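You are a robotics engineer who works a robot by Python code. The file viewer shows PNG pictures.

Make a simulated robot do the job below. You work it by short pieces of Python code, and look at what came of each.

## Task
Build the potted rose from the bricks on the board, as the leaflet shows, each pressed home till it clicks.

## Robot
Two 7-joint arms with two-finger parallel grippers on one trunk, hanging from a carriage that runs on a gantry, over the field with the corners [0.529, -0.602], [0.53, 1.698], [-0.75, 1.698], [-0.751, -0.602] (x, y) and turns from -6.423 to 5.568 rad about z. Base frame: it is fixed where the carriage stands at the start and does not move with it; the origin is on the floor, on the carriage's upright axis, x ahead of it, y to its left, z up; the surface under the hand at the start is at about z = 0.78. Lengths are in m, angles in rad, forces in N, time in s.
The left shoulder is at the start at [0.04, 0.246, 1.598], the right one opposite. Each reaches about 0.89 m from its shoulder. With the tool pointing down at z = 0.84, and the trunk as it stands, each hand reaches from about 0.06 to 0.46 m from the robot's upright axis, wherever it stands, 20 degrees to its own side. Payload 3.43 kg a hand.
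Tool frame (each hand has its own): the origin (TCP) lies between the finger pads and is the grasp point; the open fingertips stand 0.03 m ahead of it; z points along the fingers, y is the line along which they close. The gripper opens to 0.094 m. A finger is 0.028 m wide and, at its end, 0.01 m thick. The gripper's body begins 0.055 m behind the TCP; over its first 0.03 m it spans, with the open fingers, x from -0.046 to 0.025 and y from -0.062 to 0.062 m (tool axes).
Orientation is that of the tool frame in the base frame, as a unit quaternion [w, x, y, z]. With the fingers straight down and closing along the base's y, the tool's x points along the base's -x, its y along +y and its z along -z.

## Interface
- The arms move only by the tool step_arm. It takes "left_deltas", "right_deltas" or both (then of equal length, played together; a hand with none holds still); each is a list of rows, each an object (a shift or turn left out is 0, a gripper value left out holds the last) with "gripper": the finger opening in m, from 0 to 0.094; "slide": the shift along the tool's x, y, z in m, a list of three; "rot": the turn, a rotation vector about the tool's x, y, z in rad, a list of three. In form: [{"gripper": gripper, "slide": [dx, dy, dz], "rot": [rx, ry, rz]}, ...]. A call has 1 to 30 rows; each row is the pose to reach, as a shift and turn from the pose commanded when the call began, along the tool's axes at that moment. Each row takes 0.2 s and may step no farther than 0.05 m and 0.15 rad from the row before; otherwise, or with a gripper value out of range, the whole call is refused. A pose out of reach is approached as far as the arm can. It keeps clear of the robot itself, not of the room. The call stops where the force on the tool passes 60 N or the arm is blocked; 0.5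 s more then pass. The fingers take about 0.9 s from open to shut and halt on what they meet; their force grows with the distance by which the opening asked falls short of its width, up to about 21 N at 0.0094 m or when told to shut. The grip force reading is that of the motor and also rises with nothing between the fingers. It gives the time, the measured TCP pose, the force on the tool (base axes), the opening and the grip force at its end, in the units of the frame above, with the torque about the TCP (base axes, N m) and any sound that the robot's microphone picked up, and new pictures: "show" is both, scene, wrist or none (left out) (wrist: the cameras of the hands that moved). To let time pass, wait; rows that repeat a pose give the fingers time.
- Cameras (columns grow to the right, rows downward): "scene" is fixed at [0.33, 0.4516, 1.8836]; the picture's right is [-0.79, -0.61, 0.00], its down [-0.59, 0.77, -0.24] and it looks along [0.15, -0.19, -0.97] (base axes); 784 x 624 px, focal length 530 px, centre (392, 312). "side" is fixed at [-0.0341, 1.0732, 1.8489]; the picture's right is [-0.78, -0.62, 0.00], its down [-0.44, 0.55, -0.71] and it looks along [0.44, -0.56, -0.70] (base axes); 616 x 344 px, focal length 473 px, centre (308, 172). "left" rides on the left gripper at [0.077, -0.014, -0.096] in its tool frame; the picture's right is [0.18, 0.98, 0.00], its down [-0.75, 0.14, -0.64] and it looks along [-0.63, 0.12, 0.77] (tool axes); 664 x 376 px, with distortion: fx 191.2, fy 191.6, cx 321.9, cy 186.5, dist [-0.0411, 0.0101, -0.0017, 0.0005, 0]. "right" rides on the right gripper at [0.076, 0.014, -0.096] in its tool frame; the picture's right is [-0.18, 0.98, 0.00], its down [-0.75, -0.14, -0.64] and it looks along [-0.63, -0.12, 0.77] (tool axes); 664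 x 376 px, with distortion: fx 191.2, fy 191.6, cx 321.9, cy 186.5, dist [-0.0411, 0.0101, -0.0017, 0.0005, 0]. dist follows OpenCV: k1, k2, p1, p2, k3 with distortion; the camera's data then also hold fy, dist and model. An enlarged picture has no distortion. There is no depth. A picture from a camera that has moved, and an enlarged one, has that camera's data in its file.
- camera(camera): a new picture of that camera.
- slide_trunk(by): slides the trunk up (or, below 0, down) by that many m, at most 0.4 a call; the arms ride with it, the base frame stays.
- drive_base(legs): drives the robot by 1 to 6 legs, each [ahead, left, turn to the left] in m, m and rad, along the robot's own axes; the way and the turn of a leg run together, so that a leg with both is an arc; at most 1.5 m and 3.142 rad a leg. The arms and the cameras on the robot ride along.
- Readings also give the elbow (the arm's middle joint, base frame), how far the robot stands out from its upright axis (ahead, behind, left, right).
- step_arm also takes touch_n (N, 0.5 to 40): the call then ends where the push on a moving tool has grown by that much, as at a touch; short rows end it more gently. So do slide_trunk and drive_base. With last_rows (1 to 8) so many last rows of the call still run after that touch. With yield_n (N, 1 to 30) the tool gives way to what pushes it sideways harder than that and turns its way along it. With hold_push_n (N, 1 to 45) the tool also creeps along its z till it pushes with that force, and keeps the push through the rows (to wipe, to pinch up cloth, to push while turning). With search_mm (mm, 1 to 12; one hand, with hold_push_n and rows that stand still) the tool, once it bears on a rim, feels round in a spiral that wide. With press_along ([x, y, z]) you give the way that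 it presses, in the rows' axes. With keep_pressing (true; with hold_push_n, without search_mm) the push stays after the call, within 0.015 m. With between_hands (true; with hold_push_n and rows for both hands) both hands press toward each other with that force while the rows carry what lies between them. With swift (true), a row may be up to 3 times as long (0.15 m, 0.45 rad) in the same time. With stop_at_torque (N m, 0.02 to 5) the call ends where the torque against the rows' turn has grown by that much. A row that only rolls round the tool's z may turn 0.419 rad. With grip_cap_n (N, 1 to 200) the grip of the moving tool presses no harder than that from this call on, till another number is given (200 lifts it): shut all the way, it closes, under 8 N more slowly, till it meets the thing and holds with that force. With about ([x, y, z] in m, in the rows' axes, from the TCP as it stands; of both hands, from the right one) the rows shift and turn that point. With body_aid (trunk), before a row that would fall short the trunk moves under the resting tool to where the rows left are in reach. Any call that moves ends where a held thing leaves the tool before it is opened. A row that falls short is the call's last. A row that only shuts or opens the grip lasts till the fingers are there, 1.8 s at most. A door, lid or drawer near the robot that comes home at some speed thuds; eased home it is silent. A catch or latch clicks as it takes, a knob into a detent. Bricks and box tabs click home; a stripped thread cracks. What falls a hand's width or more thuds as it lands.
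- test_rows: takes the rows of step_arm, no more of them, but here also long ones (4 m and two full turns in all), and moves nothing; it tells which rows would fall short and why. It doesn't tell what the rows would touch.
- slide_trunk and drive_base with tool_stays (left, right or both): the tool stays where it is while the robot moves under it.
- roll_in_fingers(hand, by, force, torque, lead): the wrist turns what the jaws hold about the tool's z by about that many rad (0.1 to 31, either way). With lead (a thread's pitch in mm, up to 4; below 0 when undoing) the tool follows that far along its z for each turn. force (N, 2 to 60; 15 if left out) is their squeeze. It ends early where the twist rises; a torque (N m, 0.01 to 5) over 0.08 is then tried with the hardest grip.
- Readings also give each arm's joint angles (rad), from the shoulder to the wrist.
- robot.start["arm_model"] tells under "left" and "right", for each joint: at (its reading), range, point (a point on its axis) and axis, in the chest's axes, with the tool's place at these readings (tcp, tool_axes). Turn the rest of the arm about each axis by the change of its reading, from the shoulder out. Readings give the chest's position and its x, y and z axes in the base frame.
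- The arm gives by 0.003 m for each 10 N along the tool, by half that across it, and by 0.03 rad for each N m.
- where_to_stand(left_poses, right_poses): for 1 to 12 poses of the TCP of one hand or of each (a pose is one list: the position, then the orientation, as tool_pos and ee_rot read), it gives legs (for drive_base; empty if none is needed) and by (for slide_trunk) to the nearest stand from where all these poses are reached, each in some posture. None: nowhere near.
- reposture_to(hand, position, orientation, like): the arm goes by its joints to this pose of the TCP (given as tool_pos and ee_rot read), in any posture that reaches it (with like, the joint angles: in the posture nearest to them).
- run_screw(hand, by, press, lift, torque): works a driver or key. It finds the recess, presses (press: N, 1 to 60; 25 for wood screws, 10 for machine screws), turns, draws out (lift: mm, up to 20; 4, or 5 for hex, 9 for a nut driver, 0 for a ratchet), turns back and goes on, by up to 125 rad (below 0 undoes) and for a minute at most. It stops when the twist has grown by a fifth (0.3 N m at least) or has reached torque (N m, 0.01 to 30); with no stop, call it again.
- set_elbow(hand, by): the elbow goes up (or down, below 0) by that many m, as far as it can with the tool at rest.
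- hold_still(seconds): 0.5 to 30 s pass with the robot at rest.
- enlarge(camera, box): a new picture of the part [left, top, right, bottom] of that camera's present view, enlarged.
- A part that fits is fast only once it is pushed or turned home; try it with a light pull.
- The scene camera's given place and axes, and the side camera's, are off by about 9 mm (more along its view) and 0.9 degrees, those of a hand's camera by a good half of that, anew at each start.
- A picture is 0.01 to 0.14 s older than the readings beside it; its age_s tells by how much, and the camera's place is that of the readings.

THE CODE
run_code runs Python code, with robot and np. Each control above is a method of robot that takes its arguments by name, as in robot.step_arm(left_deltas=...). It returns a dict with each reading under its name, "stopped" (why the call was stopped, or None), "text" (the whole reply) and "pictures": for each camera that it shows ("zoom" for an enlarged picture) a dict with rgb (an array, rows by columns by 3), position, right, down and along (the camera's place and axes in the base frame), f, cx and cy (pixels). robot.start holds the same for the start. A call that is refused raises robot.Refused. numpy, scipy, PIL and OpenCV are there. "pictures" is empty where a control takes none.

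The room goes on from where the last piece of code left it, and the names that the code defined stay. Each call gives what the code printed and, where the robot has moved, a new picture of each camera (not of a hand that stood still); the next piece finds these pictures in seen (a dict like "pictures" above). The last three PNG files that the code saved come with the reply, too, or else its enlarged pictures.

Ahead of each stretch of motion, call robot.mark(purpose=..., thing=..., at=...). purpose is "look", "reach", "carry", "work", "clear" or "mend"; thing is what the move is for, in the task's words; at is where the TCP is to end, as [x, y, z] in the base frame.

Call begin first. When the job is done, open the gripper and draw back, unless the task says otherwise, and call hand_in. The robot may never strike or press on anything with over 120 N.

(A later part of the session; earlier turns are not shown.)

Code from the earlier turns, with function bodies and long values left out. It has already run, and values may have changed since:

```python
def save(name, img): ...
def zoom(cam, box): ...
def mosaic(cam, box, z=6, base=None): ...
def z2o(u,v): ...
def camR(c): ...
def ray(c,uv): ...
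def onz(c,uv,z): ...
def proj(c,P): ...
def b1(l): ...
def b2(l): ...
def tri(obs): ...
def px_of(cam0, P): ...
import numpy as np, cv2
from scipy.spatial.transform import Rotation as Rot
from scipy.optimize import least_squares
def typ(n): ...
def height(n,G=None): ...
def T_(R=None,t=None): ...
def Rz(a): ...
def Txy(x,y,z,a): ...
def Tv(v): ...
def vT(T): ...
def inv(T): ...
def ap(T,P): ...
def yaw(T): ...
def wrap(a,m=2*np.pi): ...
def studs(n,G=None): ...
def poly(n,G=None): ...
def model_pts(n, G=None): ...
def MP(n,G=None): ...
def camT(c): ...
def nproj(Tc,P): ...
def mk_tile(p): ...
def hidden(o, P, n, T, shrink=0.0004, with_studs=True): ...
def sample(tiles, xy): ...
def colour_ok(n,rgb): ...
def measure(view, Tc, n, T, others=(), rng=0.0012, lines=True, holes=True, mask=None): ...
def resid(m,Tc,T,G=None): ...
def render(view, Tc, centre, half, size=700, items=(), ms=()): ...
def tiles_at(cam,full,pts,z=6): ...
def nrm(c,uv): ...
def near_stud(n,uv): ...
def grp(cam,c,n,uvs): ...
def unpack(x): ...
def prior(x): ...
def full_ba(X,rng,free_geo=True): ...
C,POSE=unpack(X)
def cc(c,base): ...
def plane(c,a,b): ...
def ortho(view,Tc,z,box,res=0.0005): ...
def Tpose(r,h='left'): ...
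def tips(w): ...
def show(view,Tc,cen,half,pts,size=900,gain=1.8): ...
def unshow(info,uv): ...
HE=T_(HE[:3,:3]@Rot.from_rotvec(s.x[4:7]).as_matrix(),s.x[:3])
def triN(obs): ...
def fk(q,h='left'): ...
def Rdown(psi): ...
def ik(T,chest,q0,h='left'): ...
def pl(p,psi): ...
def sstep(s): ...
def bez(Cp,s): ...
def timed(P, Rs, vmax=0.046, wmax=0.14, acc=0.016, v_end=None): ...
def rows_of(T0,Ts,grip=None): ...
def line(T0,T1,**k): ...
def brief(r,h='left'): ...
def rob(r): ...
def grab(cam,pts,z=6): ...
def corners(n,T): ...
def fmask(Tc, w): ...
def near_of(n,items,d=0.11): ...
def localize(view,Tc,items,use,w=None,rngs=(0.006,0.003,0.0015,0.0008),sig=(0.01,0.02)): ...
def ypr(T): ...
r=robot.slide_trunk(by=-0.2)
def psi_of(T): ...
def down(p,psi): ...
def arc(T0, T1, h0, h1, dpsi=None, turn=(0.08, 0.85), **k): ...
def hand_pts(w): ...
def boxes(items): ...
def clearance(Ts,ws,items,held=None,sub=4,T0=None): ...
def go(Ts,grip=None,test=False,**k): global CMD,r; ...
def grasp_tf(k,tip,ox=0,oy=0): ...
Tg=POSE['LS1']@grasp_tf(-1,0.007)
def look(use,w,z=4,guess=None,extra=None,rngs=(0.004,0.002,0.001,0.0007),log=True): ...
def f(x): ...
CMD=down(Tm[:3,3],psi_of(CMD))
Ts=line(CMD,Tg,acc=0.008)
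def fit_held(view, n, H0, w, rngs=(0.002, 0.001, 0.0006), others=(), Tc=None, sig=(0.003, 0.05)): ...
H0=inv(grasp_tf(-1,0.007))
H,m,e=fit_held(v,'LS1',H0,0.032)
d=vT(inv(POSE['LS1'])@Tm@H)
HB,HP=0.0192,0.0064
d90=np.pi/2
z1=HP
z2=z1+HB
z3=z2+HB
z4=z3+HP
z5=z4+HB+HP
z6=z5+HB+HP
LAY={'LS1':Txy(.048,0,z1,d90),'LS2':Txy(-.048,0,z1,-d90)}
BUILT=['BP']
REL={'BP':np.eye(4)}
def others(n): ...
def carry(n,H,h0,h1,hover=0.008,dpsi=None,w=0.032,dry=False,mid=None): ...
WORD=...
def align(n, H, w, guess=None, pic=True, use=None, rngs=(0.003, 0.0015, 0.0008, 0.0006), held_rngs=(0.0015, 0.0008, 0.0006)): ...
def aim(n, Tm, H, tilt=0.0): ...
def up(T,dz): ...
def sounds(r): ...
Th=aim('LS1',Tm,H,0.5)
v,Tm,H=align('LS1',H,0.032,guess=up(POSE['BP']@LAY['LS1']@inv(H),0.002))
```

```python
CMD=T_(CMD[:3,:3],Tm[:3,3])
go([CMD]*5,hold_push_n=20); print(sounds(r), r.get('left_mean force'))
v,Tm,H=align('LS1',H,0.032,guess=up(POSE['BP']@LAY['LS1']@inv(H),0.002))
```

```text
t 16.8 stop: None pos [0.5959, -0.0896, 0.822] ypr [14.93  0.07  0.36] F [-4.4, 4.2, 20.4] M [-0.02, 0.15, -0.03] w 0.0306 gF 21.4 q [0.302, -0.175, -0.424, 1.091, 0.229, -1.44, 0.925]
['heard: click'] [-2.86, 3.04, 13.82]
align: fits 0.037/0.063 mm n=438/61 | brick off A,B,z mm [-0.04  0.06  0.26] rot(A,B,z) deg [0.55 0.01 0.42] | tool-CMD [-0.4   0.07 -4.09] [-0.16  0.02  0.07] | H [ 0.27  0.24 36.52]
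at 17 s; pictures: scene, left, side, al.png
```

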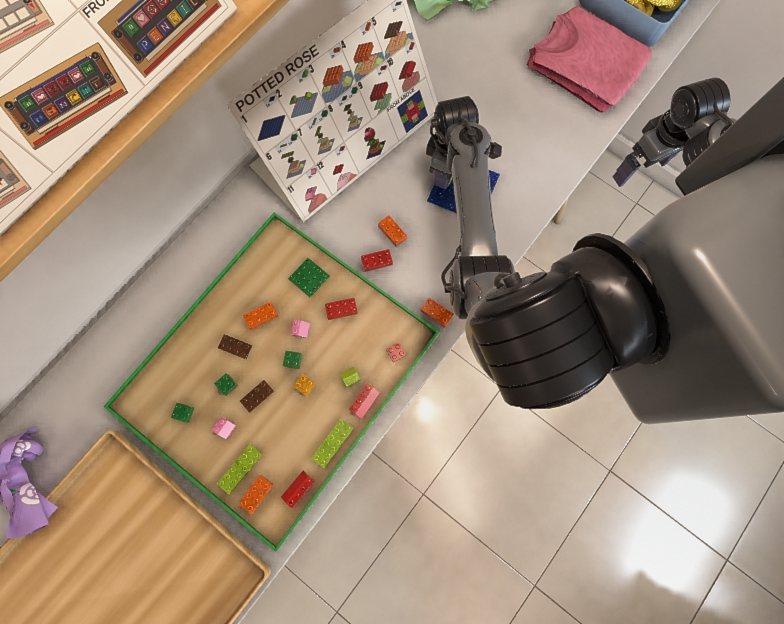

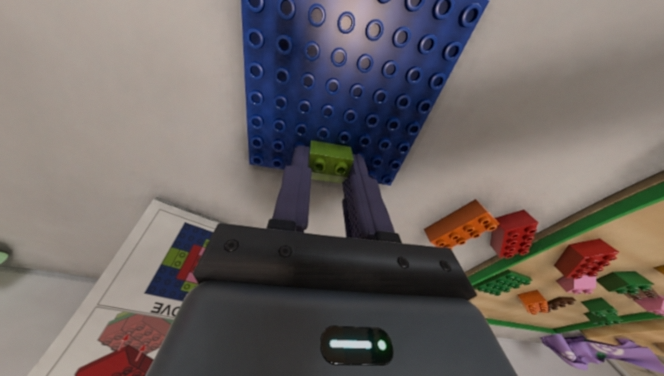

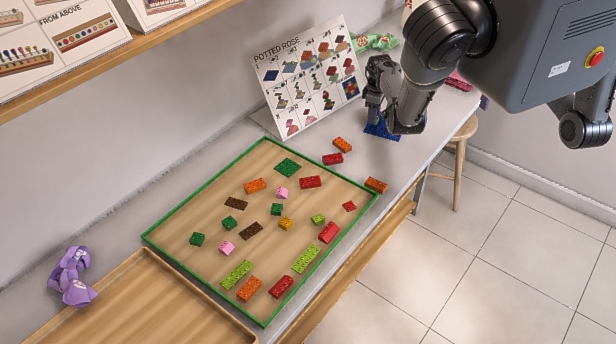

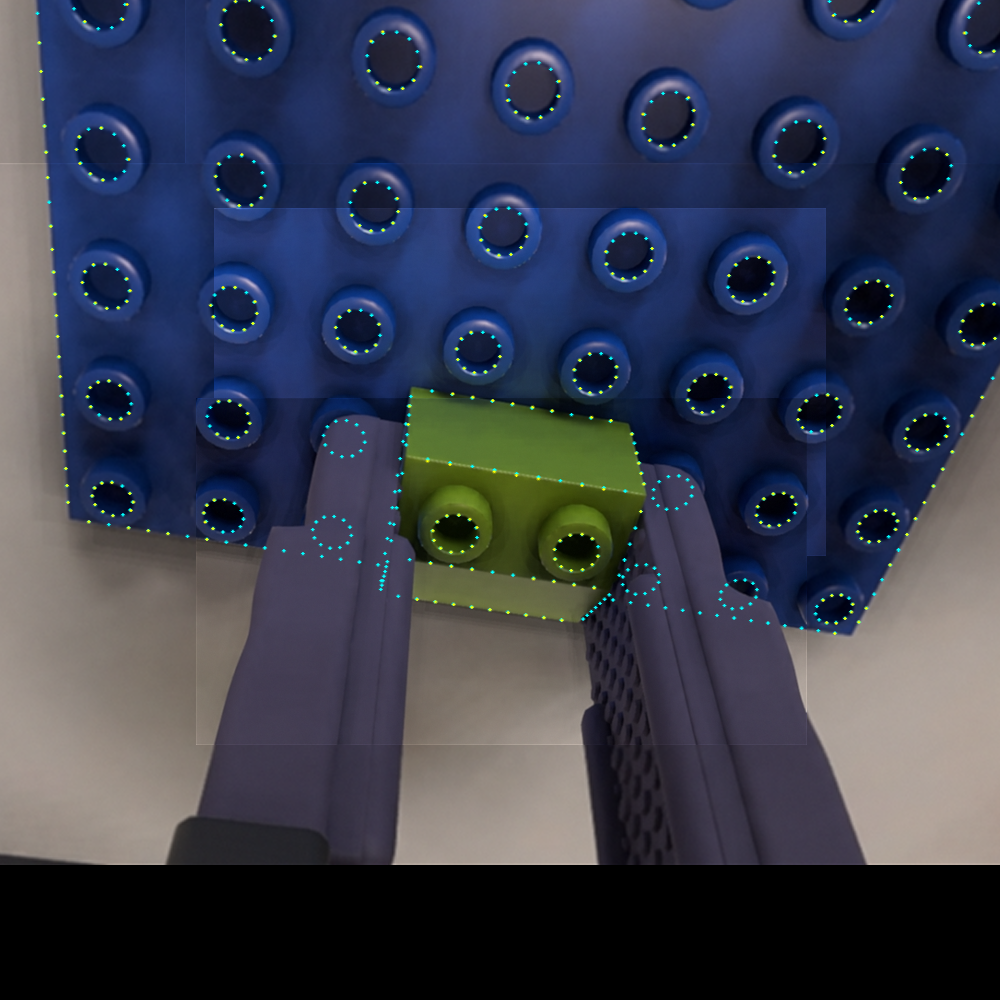

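```python
rr=robot.hold_still(seconds=0.5); brief(rr); print(rr.get('left_mean force'), sounds(rr))
v,Tm,ms=look(['BP','O1','R1'],0.032,z=3,guess=Tm,rngs=(0.002,0.001,0.0007))
for n in ['O1','R1','BP']:
    Tc,_,e=localize(v,v['Tc'],list(POSE.items()),[n],w=0.032,rngs=(0.002,0.001,0.0007)); print(n,(Tc@inv(HE))[:3,3].round(4),e)
```

```text
t 17.3 stop: None pos [0.5961, -0.0897, 0.822] ypr [14.93  0.18  0.37] F [-4.3, 3.9, 19.6] M [0.21, 0.03, -0.05] w 0.0306 gF 21.5 q [0.302, -0.175, -0.422, 1.091, 0.227, -1.442, 0.925]
[-4.09, 3.84, 19.75] []
look: med 0.074 mm, 3 bricks tool [ 0.5935 -0.0853  0.8238] [14.49  0.2   0.15] minus CMD mm [-0.35  0.08 -4.14] yaw -0.27 minus read [-2.4  4.3  1.8]
O1 [ 0.5964 -0.0863  0.8234] 0.06380071553239403
R1 [ 0.5947 -0.0852  0.8225] 0.07194011596640763
BP [ 0.5935 -0.0854  0.8239] 0.04472441356932564
at 17 s; pictures: scene, side, 207_zoom.png, 208_zoom.png, 209_zoom.png
```

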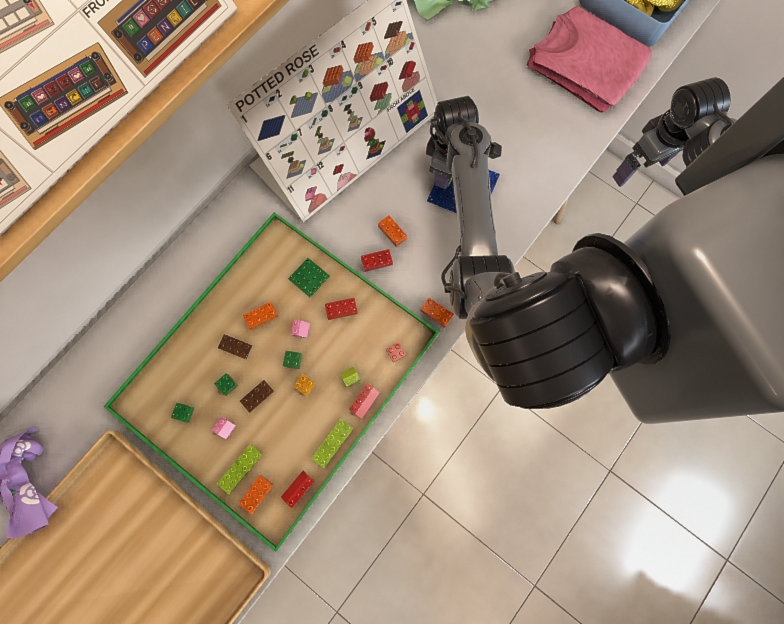

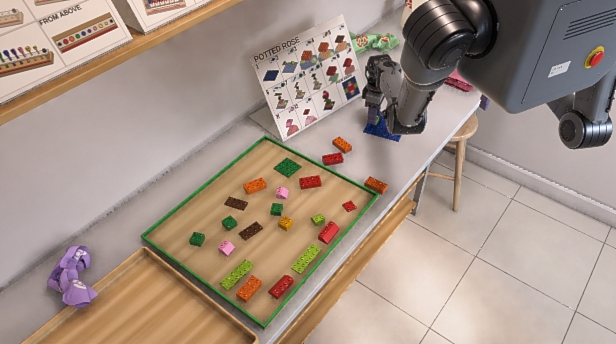

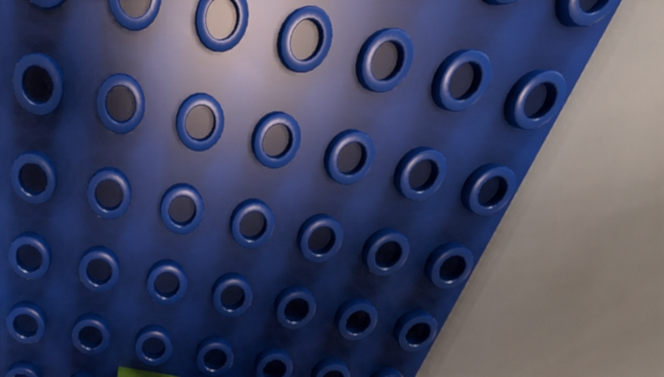

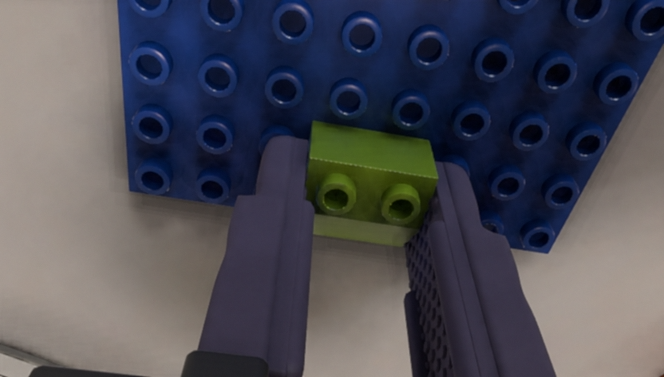

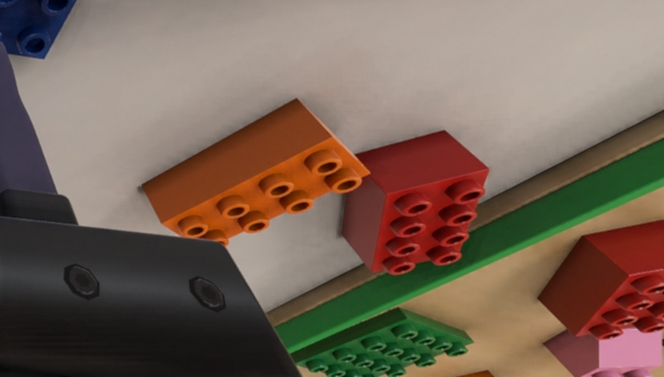

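```python
def depart(n_prev,n_next,Tg,unload,w_rel,w_next,h0=0.05,h1=0.04,pre_h=0.028,dpsi=None,dry=False):
    # unload: pose with no push; open; flow on to just above the next piece
    pre=up(Tg,pre_h); Ts=arc(unload,pre,h0,h1,dpsi=dpsi,turn=(0.1,0.9))
    ws=[w_rel if (T[2,3]-unload[2,3]<0.022 and i<len(Ts)/2) else w_next for i,T in enumerate(Ts)]
    if abs(w_rel-w_next)<0.004: ws=[w_next]*len(Ts); w_rel=w_next
    cl=clearance(Ts,ws,list(POSE.items()),T0=unload); cl2=clearance([Tg],[w_next],others(n_next),T0=pre)
    print(len(Ts),'rows; top z %.3f'%max(T[2,3] for T in Ts),'turn %.0f'%np.degrees(dpsi if dpsi is not None else wrap(psi_of(pre)-psi_of(unload))),cl,'| at grasp',cl2)
    if dry: return Ts
    t=robot.test_rows(left_deltas=rows_of(CMD,Ts))['text']
    if 'every row is in reach' not in t: raise RuntimeError(t)
    robot.mark(purpose="clear",thing=WORD[n_prev if n_prev in WORD else n_prev[:-1]],at=unload[:3,3].tolist())
    go([unload,unload],grip=[None,w_rel]); print(sounds(r))
    robot.mark(purpose="reach",thing=WORD[n_next if n_next in WORD else n_next[:-1]],at=Tg[:3,3].tolist())
    go(Ts,grip=ws); print(sounds(r))
def placed(n):
    BUILT.append(n); REL[n]=LAY[n]; POSE[n]=POSE['BP']@LAY[n]
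def set_plate(T):
    for n in BUILT: POSE[n]=T@REL[n]
def survey(pic=True,cams_=('scene',),tilt=False):
    # the fixed camera measures where the plate and the model now stand
    vs={c:grab(c,np.concatenate([corners(n,POSE[n]) for n in BUILT])) for c in cams_}; T0=POSE['BP'].copy(); T=T0.copy()
    for rng in (0.004,0.002,0.001,0.0008):
        items=[(n,T@REL[n]) for n in BUILT]
        ms=[(c,measure(vs[c],C[c],n,Tn,items,rng=rng,holes=rng<0.003)) for n,Tn in items for c in cams_]; ms=[(c,m) for c,m in ms if m is not None]
        if sum(len(m['idx']) for c,m in ms)<60: print('plate hidden'); return
        s=least_squares(lambda x:rob(np.concatenate([resid(m,C[c],T@Txy(x[0],x[1],0,x[2])@REL[m['n']]) for c,m in ms])/max(1,rng/0.001)),np.zeros(3),x_scale=0.001)
        T=T@Txy(s.x[0],s.x[1],0,s.x[2])
    e=np.median(np.abs(np.concatenate([resid(m,C[c],T@REL[m['n']])*m['sig']*m['z'] for c,m in ms])))*1e3
    print('survey: fit %.3f n=%d; plate moved mm'%(e,sum(len(m['idx']) for c,m in ms)),((T[:2,3]-T0[:2,3])*1e3).round(2),'deg %.2f'%np.degrees(wrap(yaw(T)-yaw(T0))),'now',T[:2,3].round(4),'%.2f'%np.degrees(yaw(T)))
    set_plate(T)
    if pic:
        top=max(REL[n][2,3] for n in BUILT); cen=T[:3,3]+[0,0,top/2]
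        save('sv.png',np.hstack([render(vs[c],C[c],cen,0.1,800) for c in cams_]+[render(vs[cams_[0]],C[cams_[0]],cen,0.1,800,[(n,POSE[n]) for n in BUILT])]))
    return vs
placed('LS1')
CMD=T_(CMD[:3,:3],Tm[:3,3]+[0.0008,-0.0005,-0.0058])
Tg=POSE['LS2']@grasp_tf(1,0.007)
depart('LS1','LS2',Tg,up(CMD,0.0055),0.046,0.046,dpsi=np.radians(141.2))
survey()
v,Tm,ms=look(['LS2','RS1','RP','Y','L1'],0.046,z=3,rngs=(0.006,0.003,0.0015,0.0007))
save('t.png',render(v,v['Tc'],POSE['LS2'][:3,3],0.08,800,list(POSE.items()),ms))
```

```text
23 rows; top z 0.883 turn 141 [('LS1', np.float64(0.2), 2), ('BP', np.float64(4.5), 1), ('LS2', np.float64(13.7), 23), ('RS1', np.float64(18.6), 23)] | at grasp [('RS1', np.float64(14.3), 1), ('Y', np.float64(27.9), 1), ('RP', np.float64(51.7), 1), ('L1', np.float64(54.9), 1)]
Traceback (most recent call last):
  File "code24", line 39, in <module>
    depart('LS1','LS2',Tg,up(CMD,0.0055),0.046,0.046,dpsi=np.radians(141.2))
    ~~~~~~^^^^^^^^^^^^^^^^^^^^^^^^^^^^^^^^^^^^^^^^^^^^^^^^^^^^^^^^^^^^^^^^^^
  File "code24", line 11, in depart
    if 'every row is in reach' not in t: raise RuntimeError(t)
                                         ^^^^^^^^^^^^^^^^^^^^^
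RuntimeError: left hand would fall short: row 23 (row 23: the arm would meet the robot's body; short by 0.007 m and 0.0 rad; another posture of the arm reaches the last pose; with body_aid the robot looks for a place from which the rows are in reach)
at 17 s; pictures: scene, side
```

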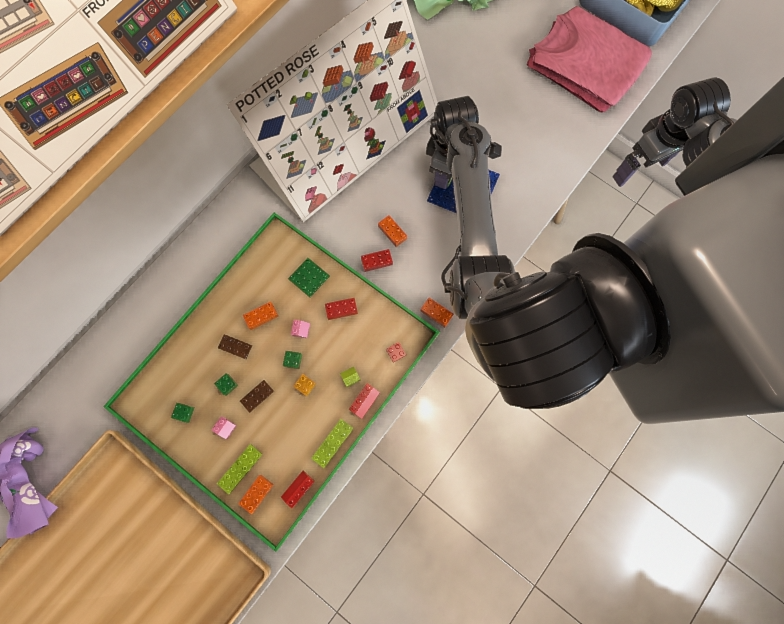

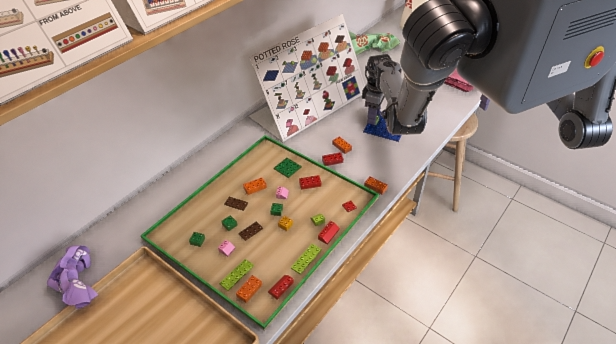

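```python
def arc(T0,T1,h0,h1,dpsi=None,turn=(0.0,1.0),v0=0.016,v1=0.0,bow=None,**k):
    # straight up by v0, a smooth swing, straight down by v1
    s=np.linspace(0,1,200); up_=np.array([0,0,1.]); P0,P1=T0[:3,3]+up_*v0,T1[:3,3]+up_*v1
    a=[P0,P0+up_*h0*0.5,P0+up_*h0]; b=[P1+up_*h1,P1+up_*h1*0.5,P1]
    P=bez(a+([] if bow is None else [(a[-1]+b[0])/2+bow])+b,s); L=np.r_[0,np.cumsum(np.linalg.norm(np.diff(P,axis=0),axis=1))]; u=L/L[-1]
    u=(np.clip(u,*turn)-turn[0])/(turn[1]-turn[0]); u=0.4*u+0.6*sstep(u)
    if v0>0: P=np.r_[np.linspace(T0[:3,3],P0,20)[:-1],P]; u=np.r_[np.zeros(19),u]
    if v1>0: P=np.r_[P,np.linspace(P1,T1[:3,3],20)[1:]]; u=np.r_[u,np.ones(19)]
    if dpsi is None: dpsi=wrap(psi_of(T1)-psi_of(T0))
    R0=Rot.from_matrix(T0[:3,:3]); rest=(Rot.from_matrix(Rz(dpsi)@T0[:3,:3]).inv()*Rot.from_matrix(T1[:3,:3])).as_rotvec()
    return timed(P,Rot.from_rotvec(np.outer(u*dpsi,up_))*R0*Rot.from_rotvec(np.outer(u,rest)),**k)
for n,psi in [('LS2',-24),('LS2',155),('O2',-87),('O3',-24),('O4',3),('BR1',-73),('BR2',-9),('G1',29),('L1',92),('L1',-88),('G2',-9),('L2',-90),('G3',22),('G44',-2),('R2',-39),('RS1',4),('RS2',-1),('P1',29),('P2',6),('RP',-22)]:
    T=down(POSE[n][:3,3]+[0,0,0.033],np.radians(psi)); Ts=arc(CMD,T,0.04,0.04,v1=0.02)
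    print(n,psi,len(Ts),robot.test_rows(left_deltas=rows_of(CMD,Ts))['text'][:230])
```

```text
LS2 -24 15 every row is in reach
LS2 155 22 left hand would fall short: row 20, 21, 22 (row 20: the arm would meet the robot's body; short by 0.017 m and 0.052 rad; another posture of the arm reaches the last pose; with body_aid the robot looks for a place from which the ro
O2 -87 17 every row is in reach
O3 -24 15 every row is in reach
O4 3 21 every row is in reach
BR1 -73 17 every row is in reach
BR2 -9 18 every row is in reach
G1 29 16 every row is in reach
L1 92 18 left hand would fall short: row 12 (row 12: the arm would meet the robot's body; short by 0.038 m and 0.087 rad; another posture of the arm reaches the last pose; with body_aid the robot looks for a place from which the rows are i
L1 -88 19 every row is in reach
G2 -9 18 every row is in reach
L2 -90 21 every row is in reach
G3 22 21 every row is in reach
G44 -2 13 every row is in reach
R2 -39 13 every row is in reach
RS1 4 16 every row is in reach
RS2 -1 20 every row is in reach
P1 29 15 every row is in reach
P2 6 20 every row is in reach
RP -22 13 every row is in reach
at 17 s; pictures: scene, side
```

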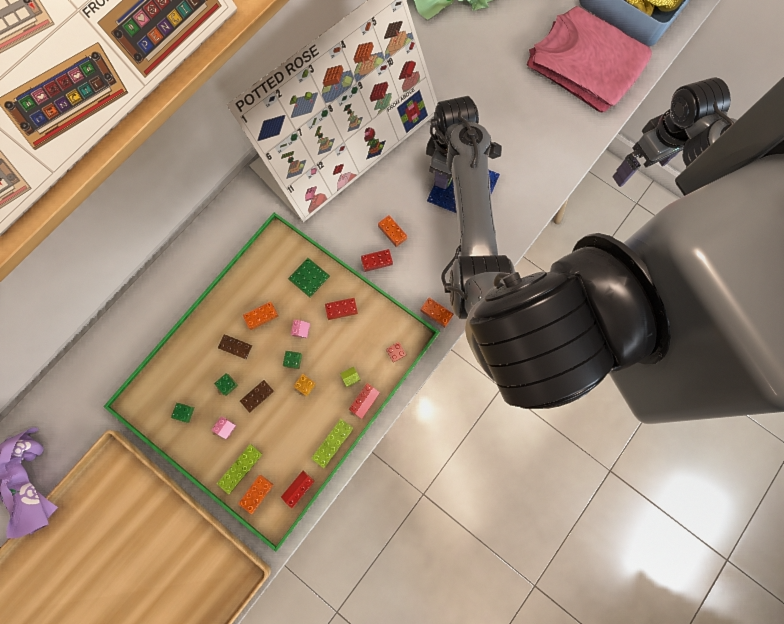

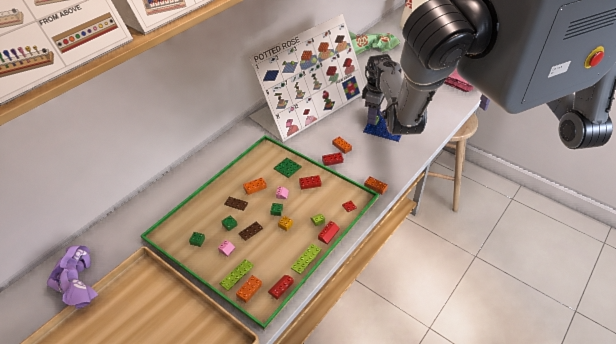

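```python
def depart(n_prev,n_next,Tg,unload,w_rel,w_next,h0=0.03,h1=0.035,v0=0.02,pre_h=0.028,dpsi=None,dry=False,bow=None,turn=(0,0.95)):
    pre=up(Tg,pre_h); Ts=arc(unload,pre,h0,h1,dpsi=dpsi,v0=v0,bow=bow,turn=turn)
    k=next(i for i,T in enumerate(Ts) if T[2,3]-unload[2,3]>v0+0.004 or i>len(Ts)/3)
    ws=[w_rel if i<=k else w_next for i in range(len(Ts))]
    if abs(w_rel-w_next)<0.004: ws=[w_next]*len(Ts); w_rel=w_next
    cl=clearance(Ts,ws,list(POSE.items()),T0=unload); cl2=clearance([Tg],[w_next],others(n_next),T0=pre)
    print(len(Ts),'rows; top z %.3f'%max(T[2,3] for T in Ts),'turn %.0f'%np.degrees(dpsi if dpsi is not None else wrap(psi_of(pre)-psi_of(unload))),fmt(cl),'| at grasp',fmt(cl2))
    t=robot.test_rows(left_deltas=rows_of(CMD,Ts+[Tg]))['text']
    if dry: print(t); return Ts
    if 'every row is in reach' not in t: raise RuntimeError(t)
    if cl[0][1]<1 or cl2[0][1]<1: raise RuntimeError('too close')
    robot.mark(purpose="clear",thing=word(n_prev),at=unload[:3,3].tolist())
    go([unload,unload],grip=[None,w_rel]); print(sounds(r))
    robot.mark(purpose="reach",thing=word(n_next),at=Tg[:3,3].tolist())
    go(Ts,grip=ws); print(sounds(r))
def word(n): return WORD[n if n in WORD else n[:-1]]
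def fmt(cl): return ' '.join('%s:%.1f@%d'%c for c in cl)
Tg=POSE['LS2']@grasp_tf(-1,0.007)
a=arc(CMD,Tg,0.03,0.03,v1=0.02); b=arc(Tg,POSE['BP']@LAY['LS2']@grasp_tf(-1,0.007),0.03,0.03,v1=0.01); print(len(a),len(b))
print(robot.test_rows(left_deltas=rows_of(CMD,a[1::2]+b[1::2]+[b[-1]]))['text'])
depart('LS1','LS2',Tg,up(CMD,0.0055),0.046,0.046)
survey()
v,Tm,ms=look(['LS2','RS1','RP','Y','G1','R2'],0.046,z=3,rngs=(0.006,0.003,0.0015,0.0007))
save('t.png',render(v,v['Tc'],POSE['LS2'][:3,3],0.08,800,list(POSE.items()),ms))
```

```text
15 22
left hand would fall short: row 18, 19 (row 18: the arm would meet the robot's body; short by 0.005 m and 1.117 rad; another posture of the arm reaches the last pose; with body_aid the robot looks for a place from which the rows are in reach)
15 rows; top z 0.875 turn -39 BP:4.5@1 LS1:5.0@2 LS2:13.7@15 RS1:18.6@15 | at grasp RS1:14.3@1 Y:27.9@1 RP:51.7@1 L1:54.9@1
t 18.2 stop: None pos [0.5955, -0.0884, 0.8199] ypr [14.95  0.1   0.13] F [0.9, 0.4, 4.5] M [-0.09, -0.03, 0.03] w 0.0454 gF 0.2 q [0.297, -0.173, -0.422, 1.098, 0.229, -1.436, 0.923]
[]
t 23.3 stop: None pos [0.4773, 0.3892, 0.8491] ypr [-23.9    0.14   0.09] F [-0.5, 0.5, 0.1] M [-0.01, -0.04, 0.02] w 0.0455 gF 0.1 q [0.298, 1.456, -1.382, 2.016, -0.56, -0.497, 1.857]
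[]
survey: fit 0.066 n=747; plate moved mm [ 2.31 -4.27] deg 1.44 now [ 0.5489 -0.1013] 15.80
look: med 0.058 mm, 4 bricks tool [0.4766 0.394  0.8519] [-23.86   0.49  -0.06] minus CMD mm [ 0.42  1.66 -1.7 ] yaw 0.29 minus read [-0.7  4.8  2.8]
at 23 s; pictures: scene, left, side, sv.png, t.png
```

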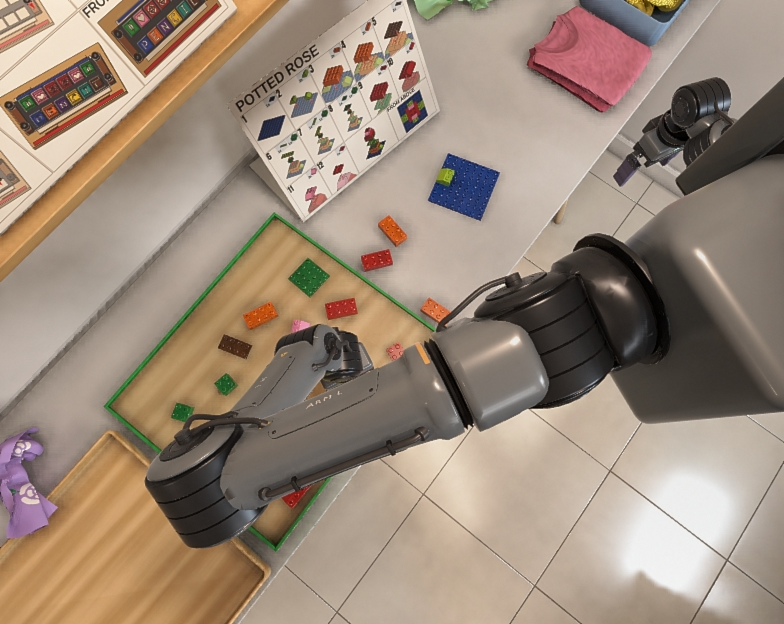

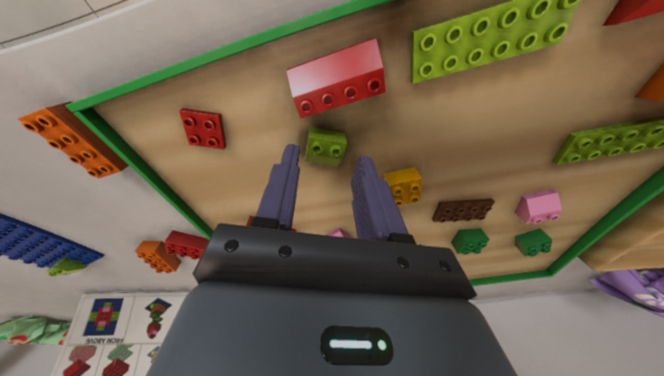

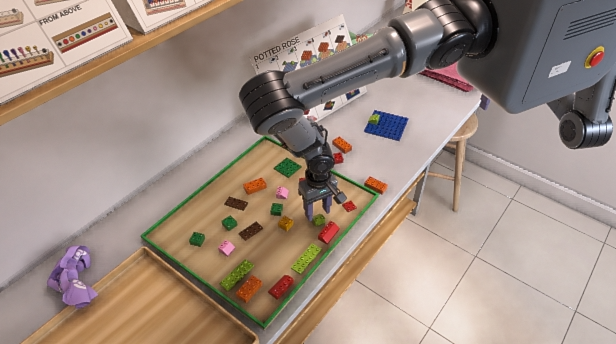

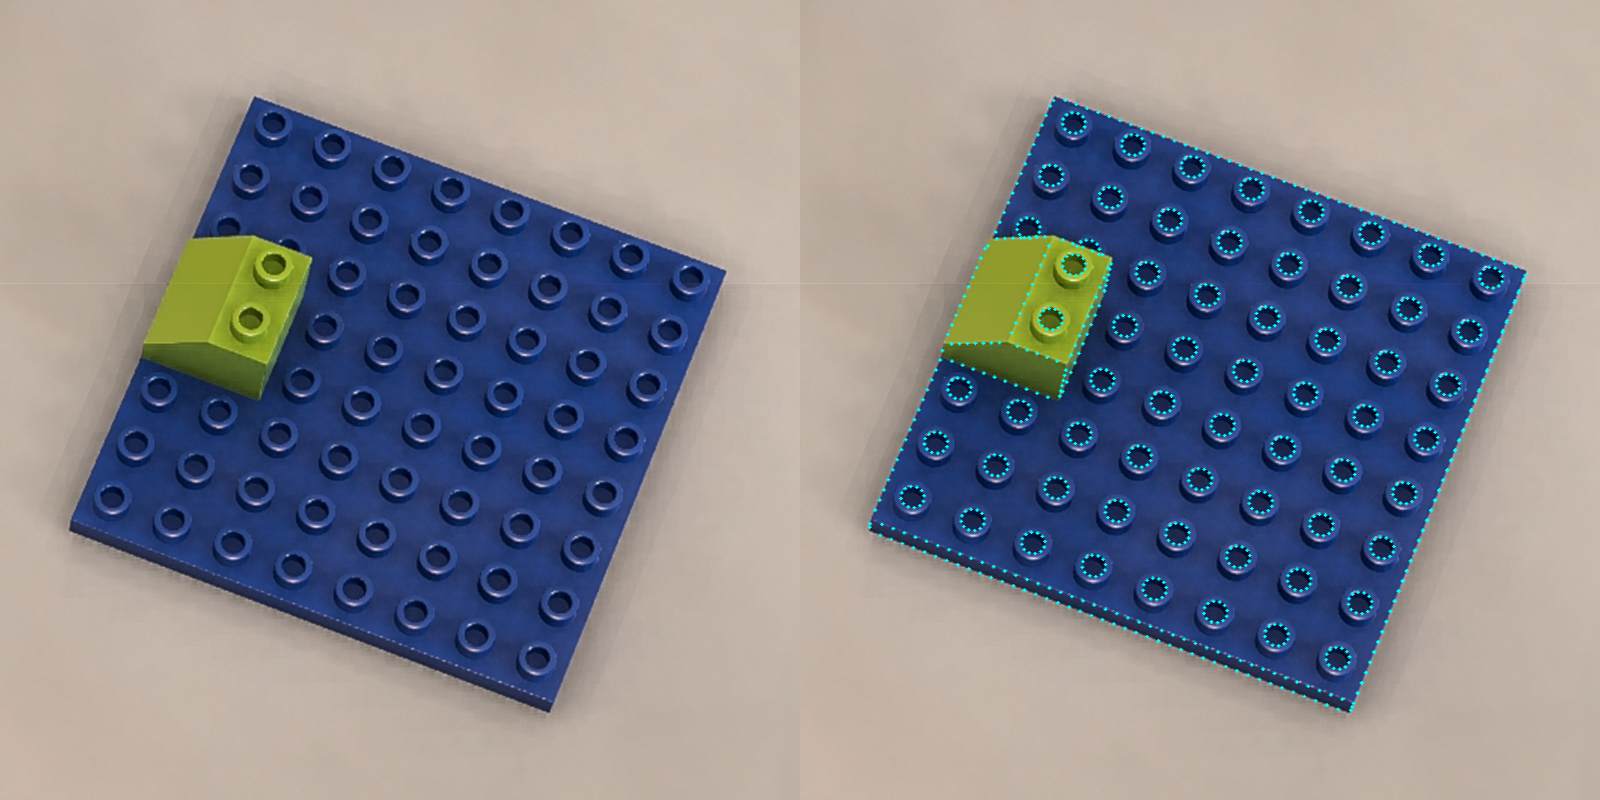

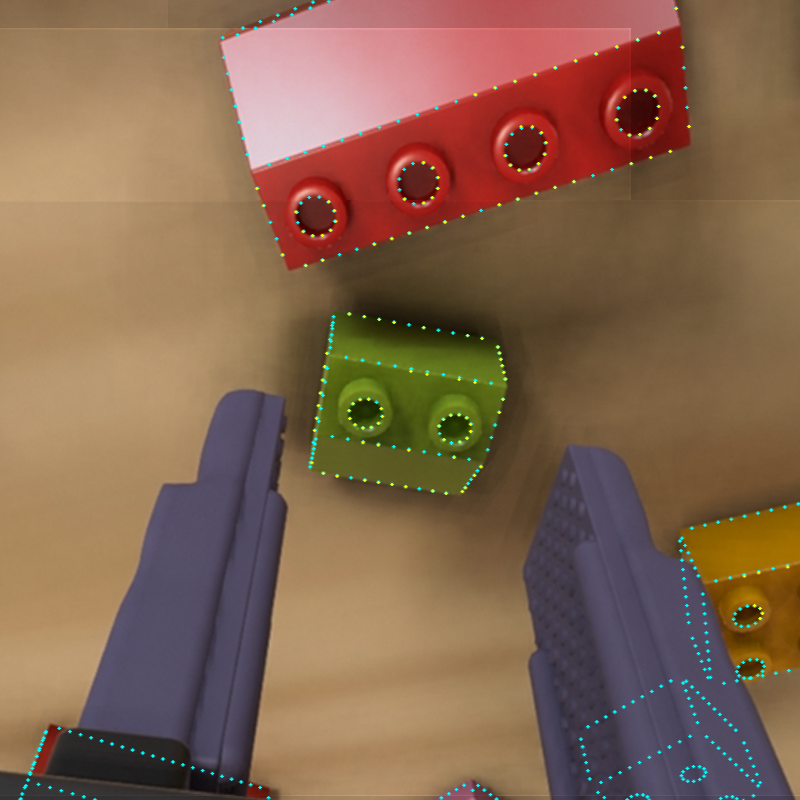

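```python
def sync(Tm,keep_tilt=True):
    global CMD
    CMD=T_(Rz(wrap(psi_of(Tm)-psi_of(CMD)))@CMD[:3,:3],Tm[:3,3])
sync(Tm)
print(r['left_elbow'],r["left joints allow a turn about the tool's z of"])
Tg=POSE['LS2']@grasp_tf(-1,0.0085)
Tp=up(POSE['BP']@LAY['LS2']@grasp_tf(-1,0.0085),0.008)
for dp in (None,):
    b=arc(Tg,Tp,0.03,0.03,v1=0.006,v0=0.02,dpsi=dp); print(len(b),robot.test_rows(left_deltas=rows_of(CMD,[Tg]+b+[up(Tp,-0.015)]))['text'])
```

```text
[0.4441, 0.5833, 1.3347] [4.887, -1.047]
22 every row is in reach
at 23 s; pictures: scene, side
```

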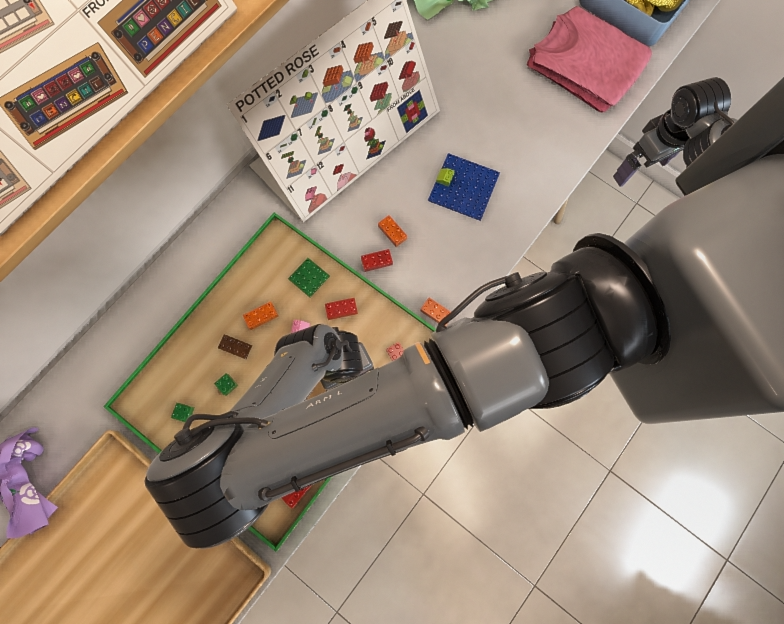

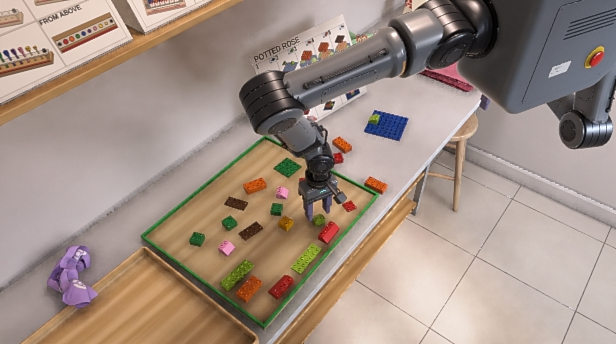

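```python
def pick(n,G,w,w_obj,pic=True):
    Tg=POSE[n]@G; Ts=line(CMD,Tg,acc=0.008)
    cl=clearance(Ts,w,others(n),T0=CMD); print('down',fmt(cl))
    go(Ts+[Tg,Tg],grip=[w]*(len(Ts)+1)+[0.0]); print(sounds(r),r.get('left_mean force'))
    assert abs(r['left_grip_width']-w_obj)<0.004, 'grip width'
    H0=inv(G); v=grab('left',corners(n,CMD@H0),6)
    H,m,e=fit_held(v,n,H0,w_obj,rngs=(0.003,0.0015,0.0008,0.0006)); d=vT(H@inv(H0))
    print('held fit %.3f n=%d'%(e,len(m['idx'])),'shift',((H[:3,3]-H0[:3,3])*1e3).round(2),'deg',np.degrees(d[3:]).round(2))
    if pic: save('held.png',render(v,HE,H[:3,3]-[0,0,0.01],0.055,700,[(n,H)],[m]))
    return H
def carry(n,H,h0=0.03,h1=0.03,v0=0.02,v1=0.006,hover=0.0085,dpsi=None,w=0.032,dry=False,bow=None,turn=(0,0.95)):
    Tp=POSE['BP']@LAY[n]@inv(H); Tp=down(Tp[:3,3],psi_of(Tp)); 
    Tp[:3,3]+=(POSE['BP']@LAY[n])[:3,3]-(Tp@H)[:3,3]; hv=up(Tp,hover)
    Ts=arc(CMD,hv,h0,h1,dpsi=dpsi,turn=turn,v0=v0,v1=v1,bow=bow,v_end=0.012)
    cl=clearance(Ts,w,others(n),held=(n,H),T0=CMD); print(len(Ts),'rows; top z %.3f'%max(T[2,3] for T in Ts),'turn %.0f'%np.degrees(dpsi if dpsi is not None else wrap(psi_of(hv)-psi_of(CMD))),fmt(cl))
    t=robot.test_rows(left_deltas=rows_of(CMD,Ts+[up(Tp,-0.008)]))['text']
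    if dry: print(t); return Ts
    if 'every row is in reach' not in t: raise RuntimeError(t)
    if cl[0][1]<1: raise RuntimeError('too close')
    robot.mark(purpose="carry",thing=word(n),at=Tp[:3,3].tolist())
    go(Ts+[Ts[-1]]); print(sounds(r))
n='LS2'
H=pick(n,grasp_tf(-1,0.0085),0.046,0.032)
carry(n,H)
v,Tm,H=align(n,H,0.032,rngs=(0.005,0.0025,0.0012,0.0008,0.0006))
```

```text
down RS1:14.3@4 Y:27.9@4 RP:52.1@4 L1:55.2@4
t 25.2 stop: None pos [0.4757, 0.3883, 0.8252] ypr [-24.49   0.25   0.06] F [0.2, 0.1, -1.0] M [0.0, 0.02, -0.01] w 0.0305 gF 21.0 q [0.279, 1.391, -1.393, 1.941, -0.527, -0.501, 1.817]
[] [-0.09, -0.15, 0.1]
held fit 0.045 n=70 shift [-0.69  0.06 -1.21] deg [-0.04 -0.19  0.05]
22 rows; top z 0.867 turn -140 BP:4.4@22 RS1:14.4@1 rim0:28.6@7 RP:28.9@5
t 29.9 stop: None pos [0.5033, -0.1192, 0.8297] ypr [-1.6426e+02 -1.3000e-01  1.0000e-01] F [-0.6, -0.5, 0.1] M [-0.04, 0.01, 0.02] w 0.0305 gF 21.0 q [0.962, 0.005, -1.656, 1.049, -1.168, -0.476, 0.108]
[]
align: fits 0.041/0.048 mm n=492/66 | brick off A,B,z mm [-1.44 -0.62  8.51] rot(A,B,z) deg [ 0.21  0.1  -0.31] | tool-CMD [-1.38 -1.27 -0.39] [-0.18 -0.06 -0.05] | H [-0.41 -0.13 36.88]
at 30 s; pictures: scene, left, side, held.png, al.png
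```

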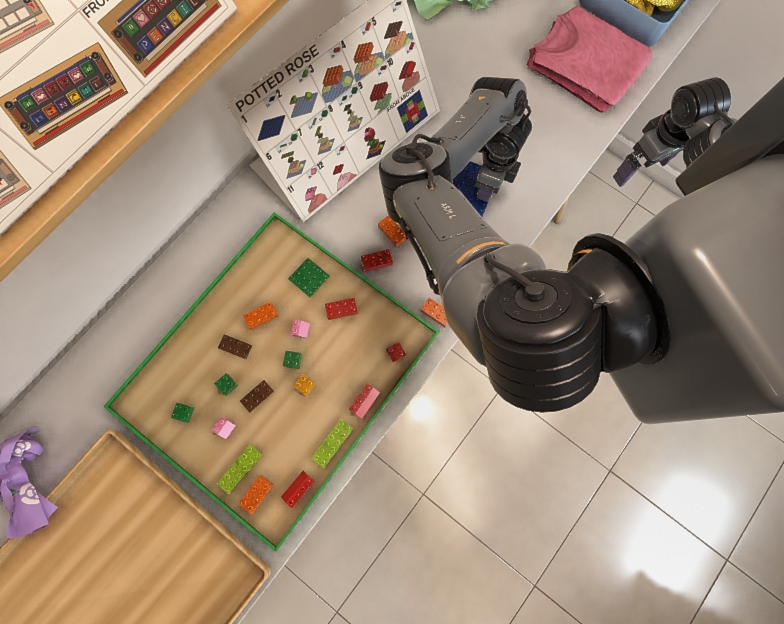

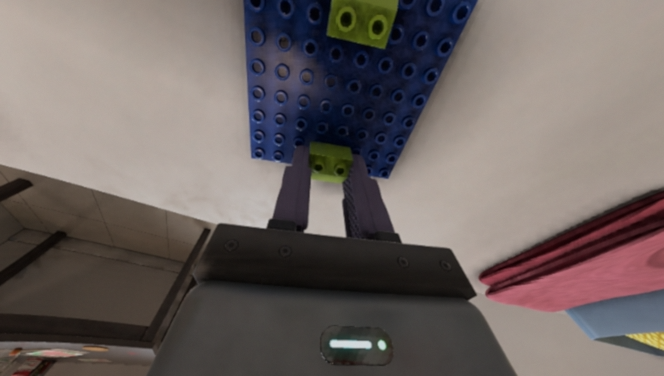

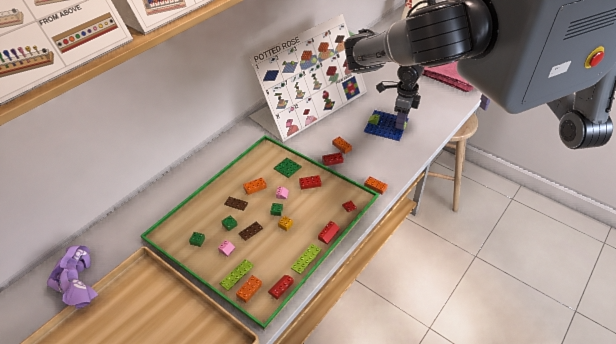

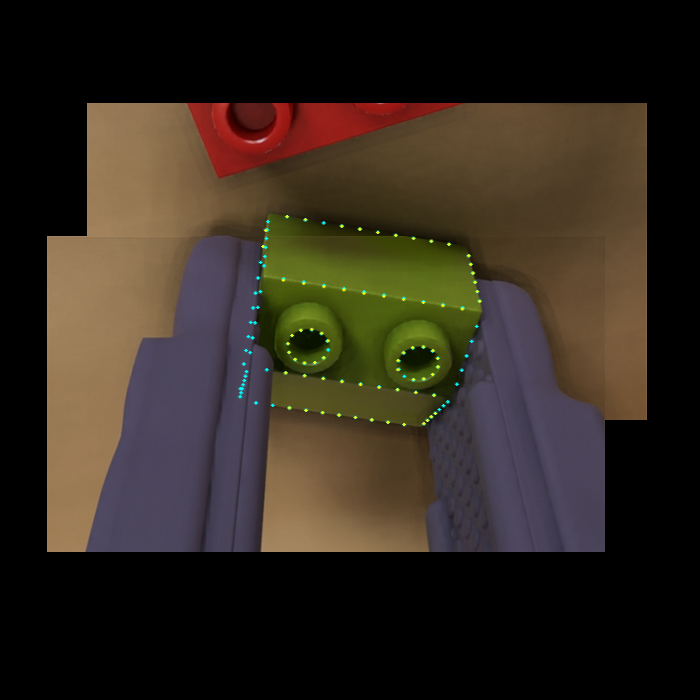

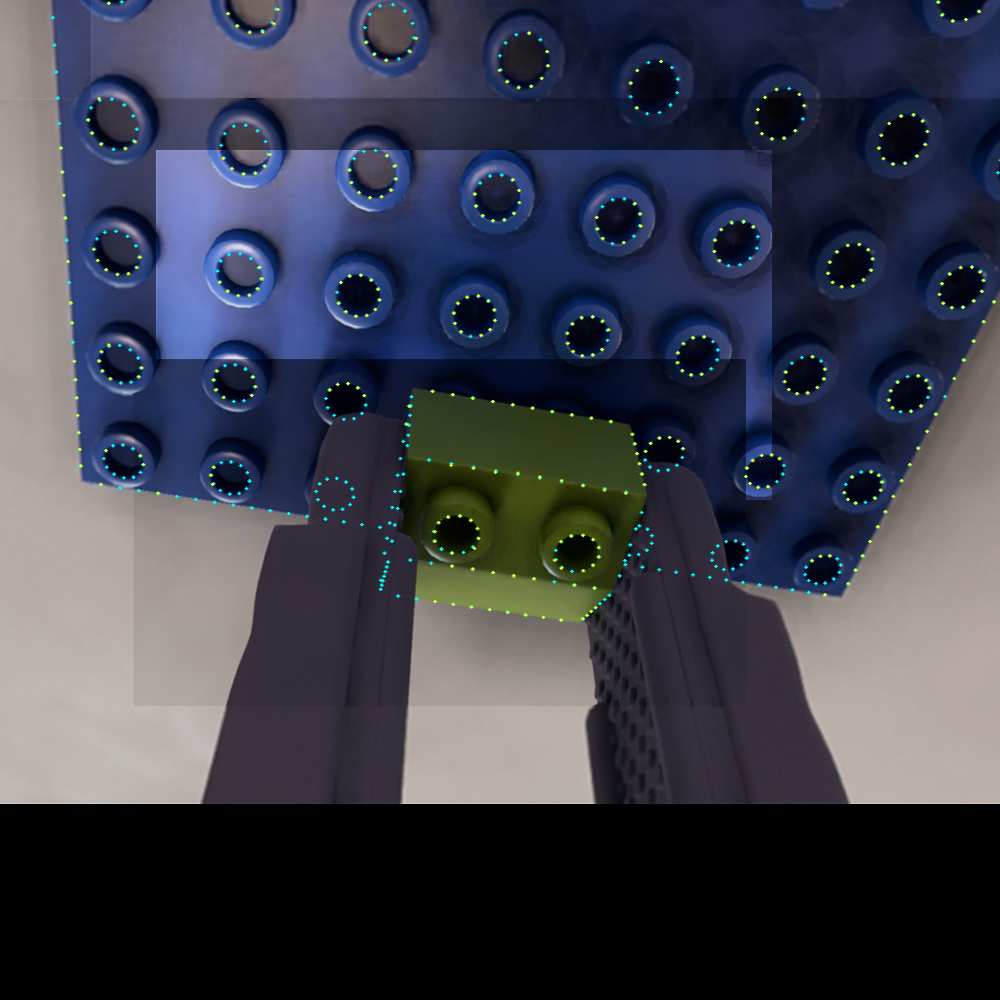

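```python
PRESS=[]
def press(n,Tm,H,w,over=0.006,ff=(0,0),tilt=0.0,use=None,z_first=0.0065,check=True):
    global Th
    Th=aim(n,Tm,H,tilt); z0=CMD[2,3]-Th[2,3]; zf=min(z_first,z0)
    zs=[zf,zf-0.0012,0.003,0.0]+list(-np.linspace(0,over,int(np.ceil(over/0.003))+1)[1:])
    Ts=[T_(t=np.r_[np.array(ff)*max(0,(0.003-z))/(0.003+over),z])@Th for z in zs]
    robot.mark(purpose="work",thing=word(n),at=Th[:3,3].tolist())
    go(Ts+[Ts[-1]]*2); print(sounds(r),'mean F',r.get('left_mean force'))
    PRESS.append(dict(n=n,Th=Th.copy(),cmd=CMD.copy(),F=r.get('left_mean force'),q=r['left_joint angles'],Tm0=Tm.copy(),plate0=POSE['BP'].copy(),click='click' in r['text']))
    if check: return align(n,H,w,guess=up(POSE['BP']@LAY[n]@inv(H),0.0005 if 'click' in r['text'] else 0.003),use=use,rngs=(0.004,0.002,0.001,0.0006))
v,Tm,H=press(n,Tm,H,0.032)
P0=POSE['BP'].copy(); survey(cams_=('side',))
```

```text
t 31.6 stop: None pos [0.5035, -0.1187, 0.8221] ypr [-1.6426e+02 -2.0000e-02  1.1000e-01] F [-1.4, 3.1, 19.6] M [0.15, 0.04, 0.05] w 0.0305 gF 21.8 q [0.951, -0.002, -1.663, 1.021, -1.147, -0.473, 0.087]
['heard: click'] mean F [-2.28, 4.13, 19.33]
align: fits 0.046/0.044 mm n=506/60 | brick off A,B,z mm [0.37 0.19 0.6 ] rot(A,B,z) deg [ 0.15  0.13 -0.34] | tool-CMD [-0.97 -0.95  6.31] [-0.47 -0.06 -0.06] | H [-0.52 -0.12 36.99]
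survey: fit 0.120 n=567; plate moved mm [-0.21 -0.47] deg -0.06 now [ 0.5487 -0.1017] 15.74
at 32 s; pictures: scene, left, side, al.png, sv.png
```

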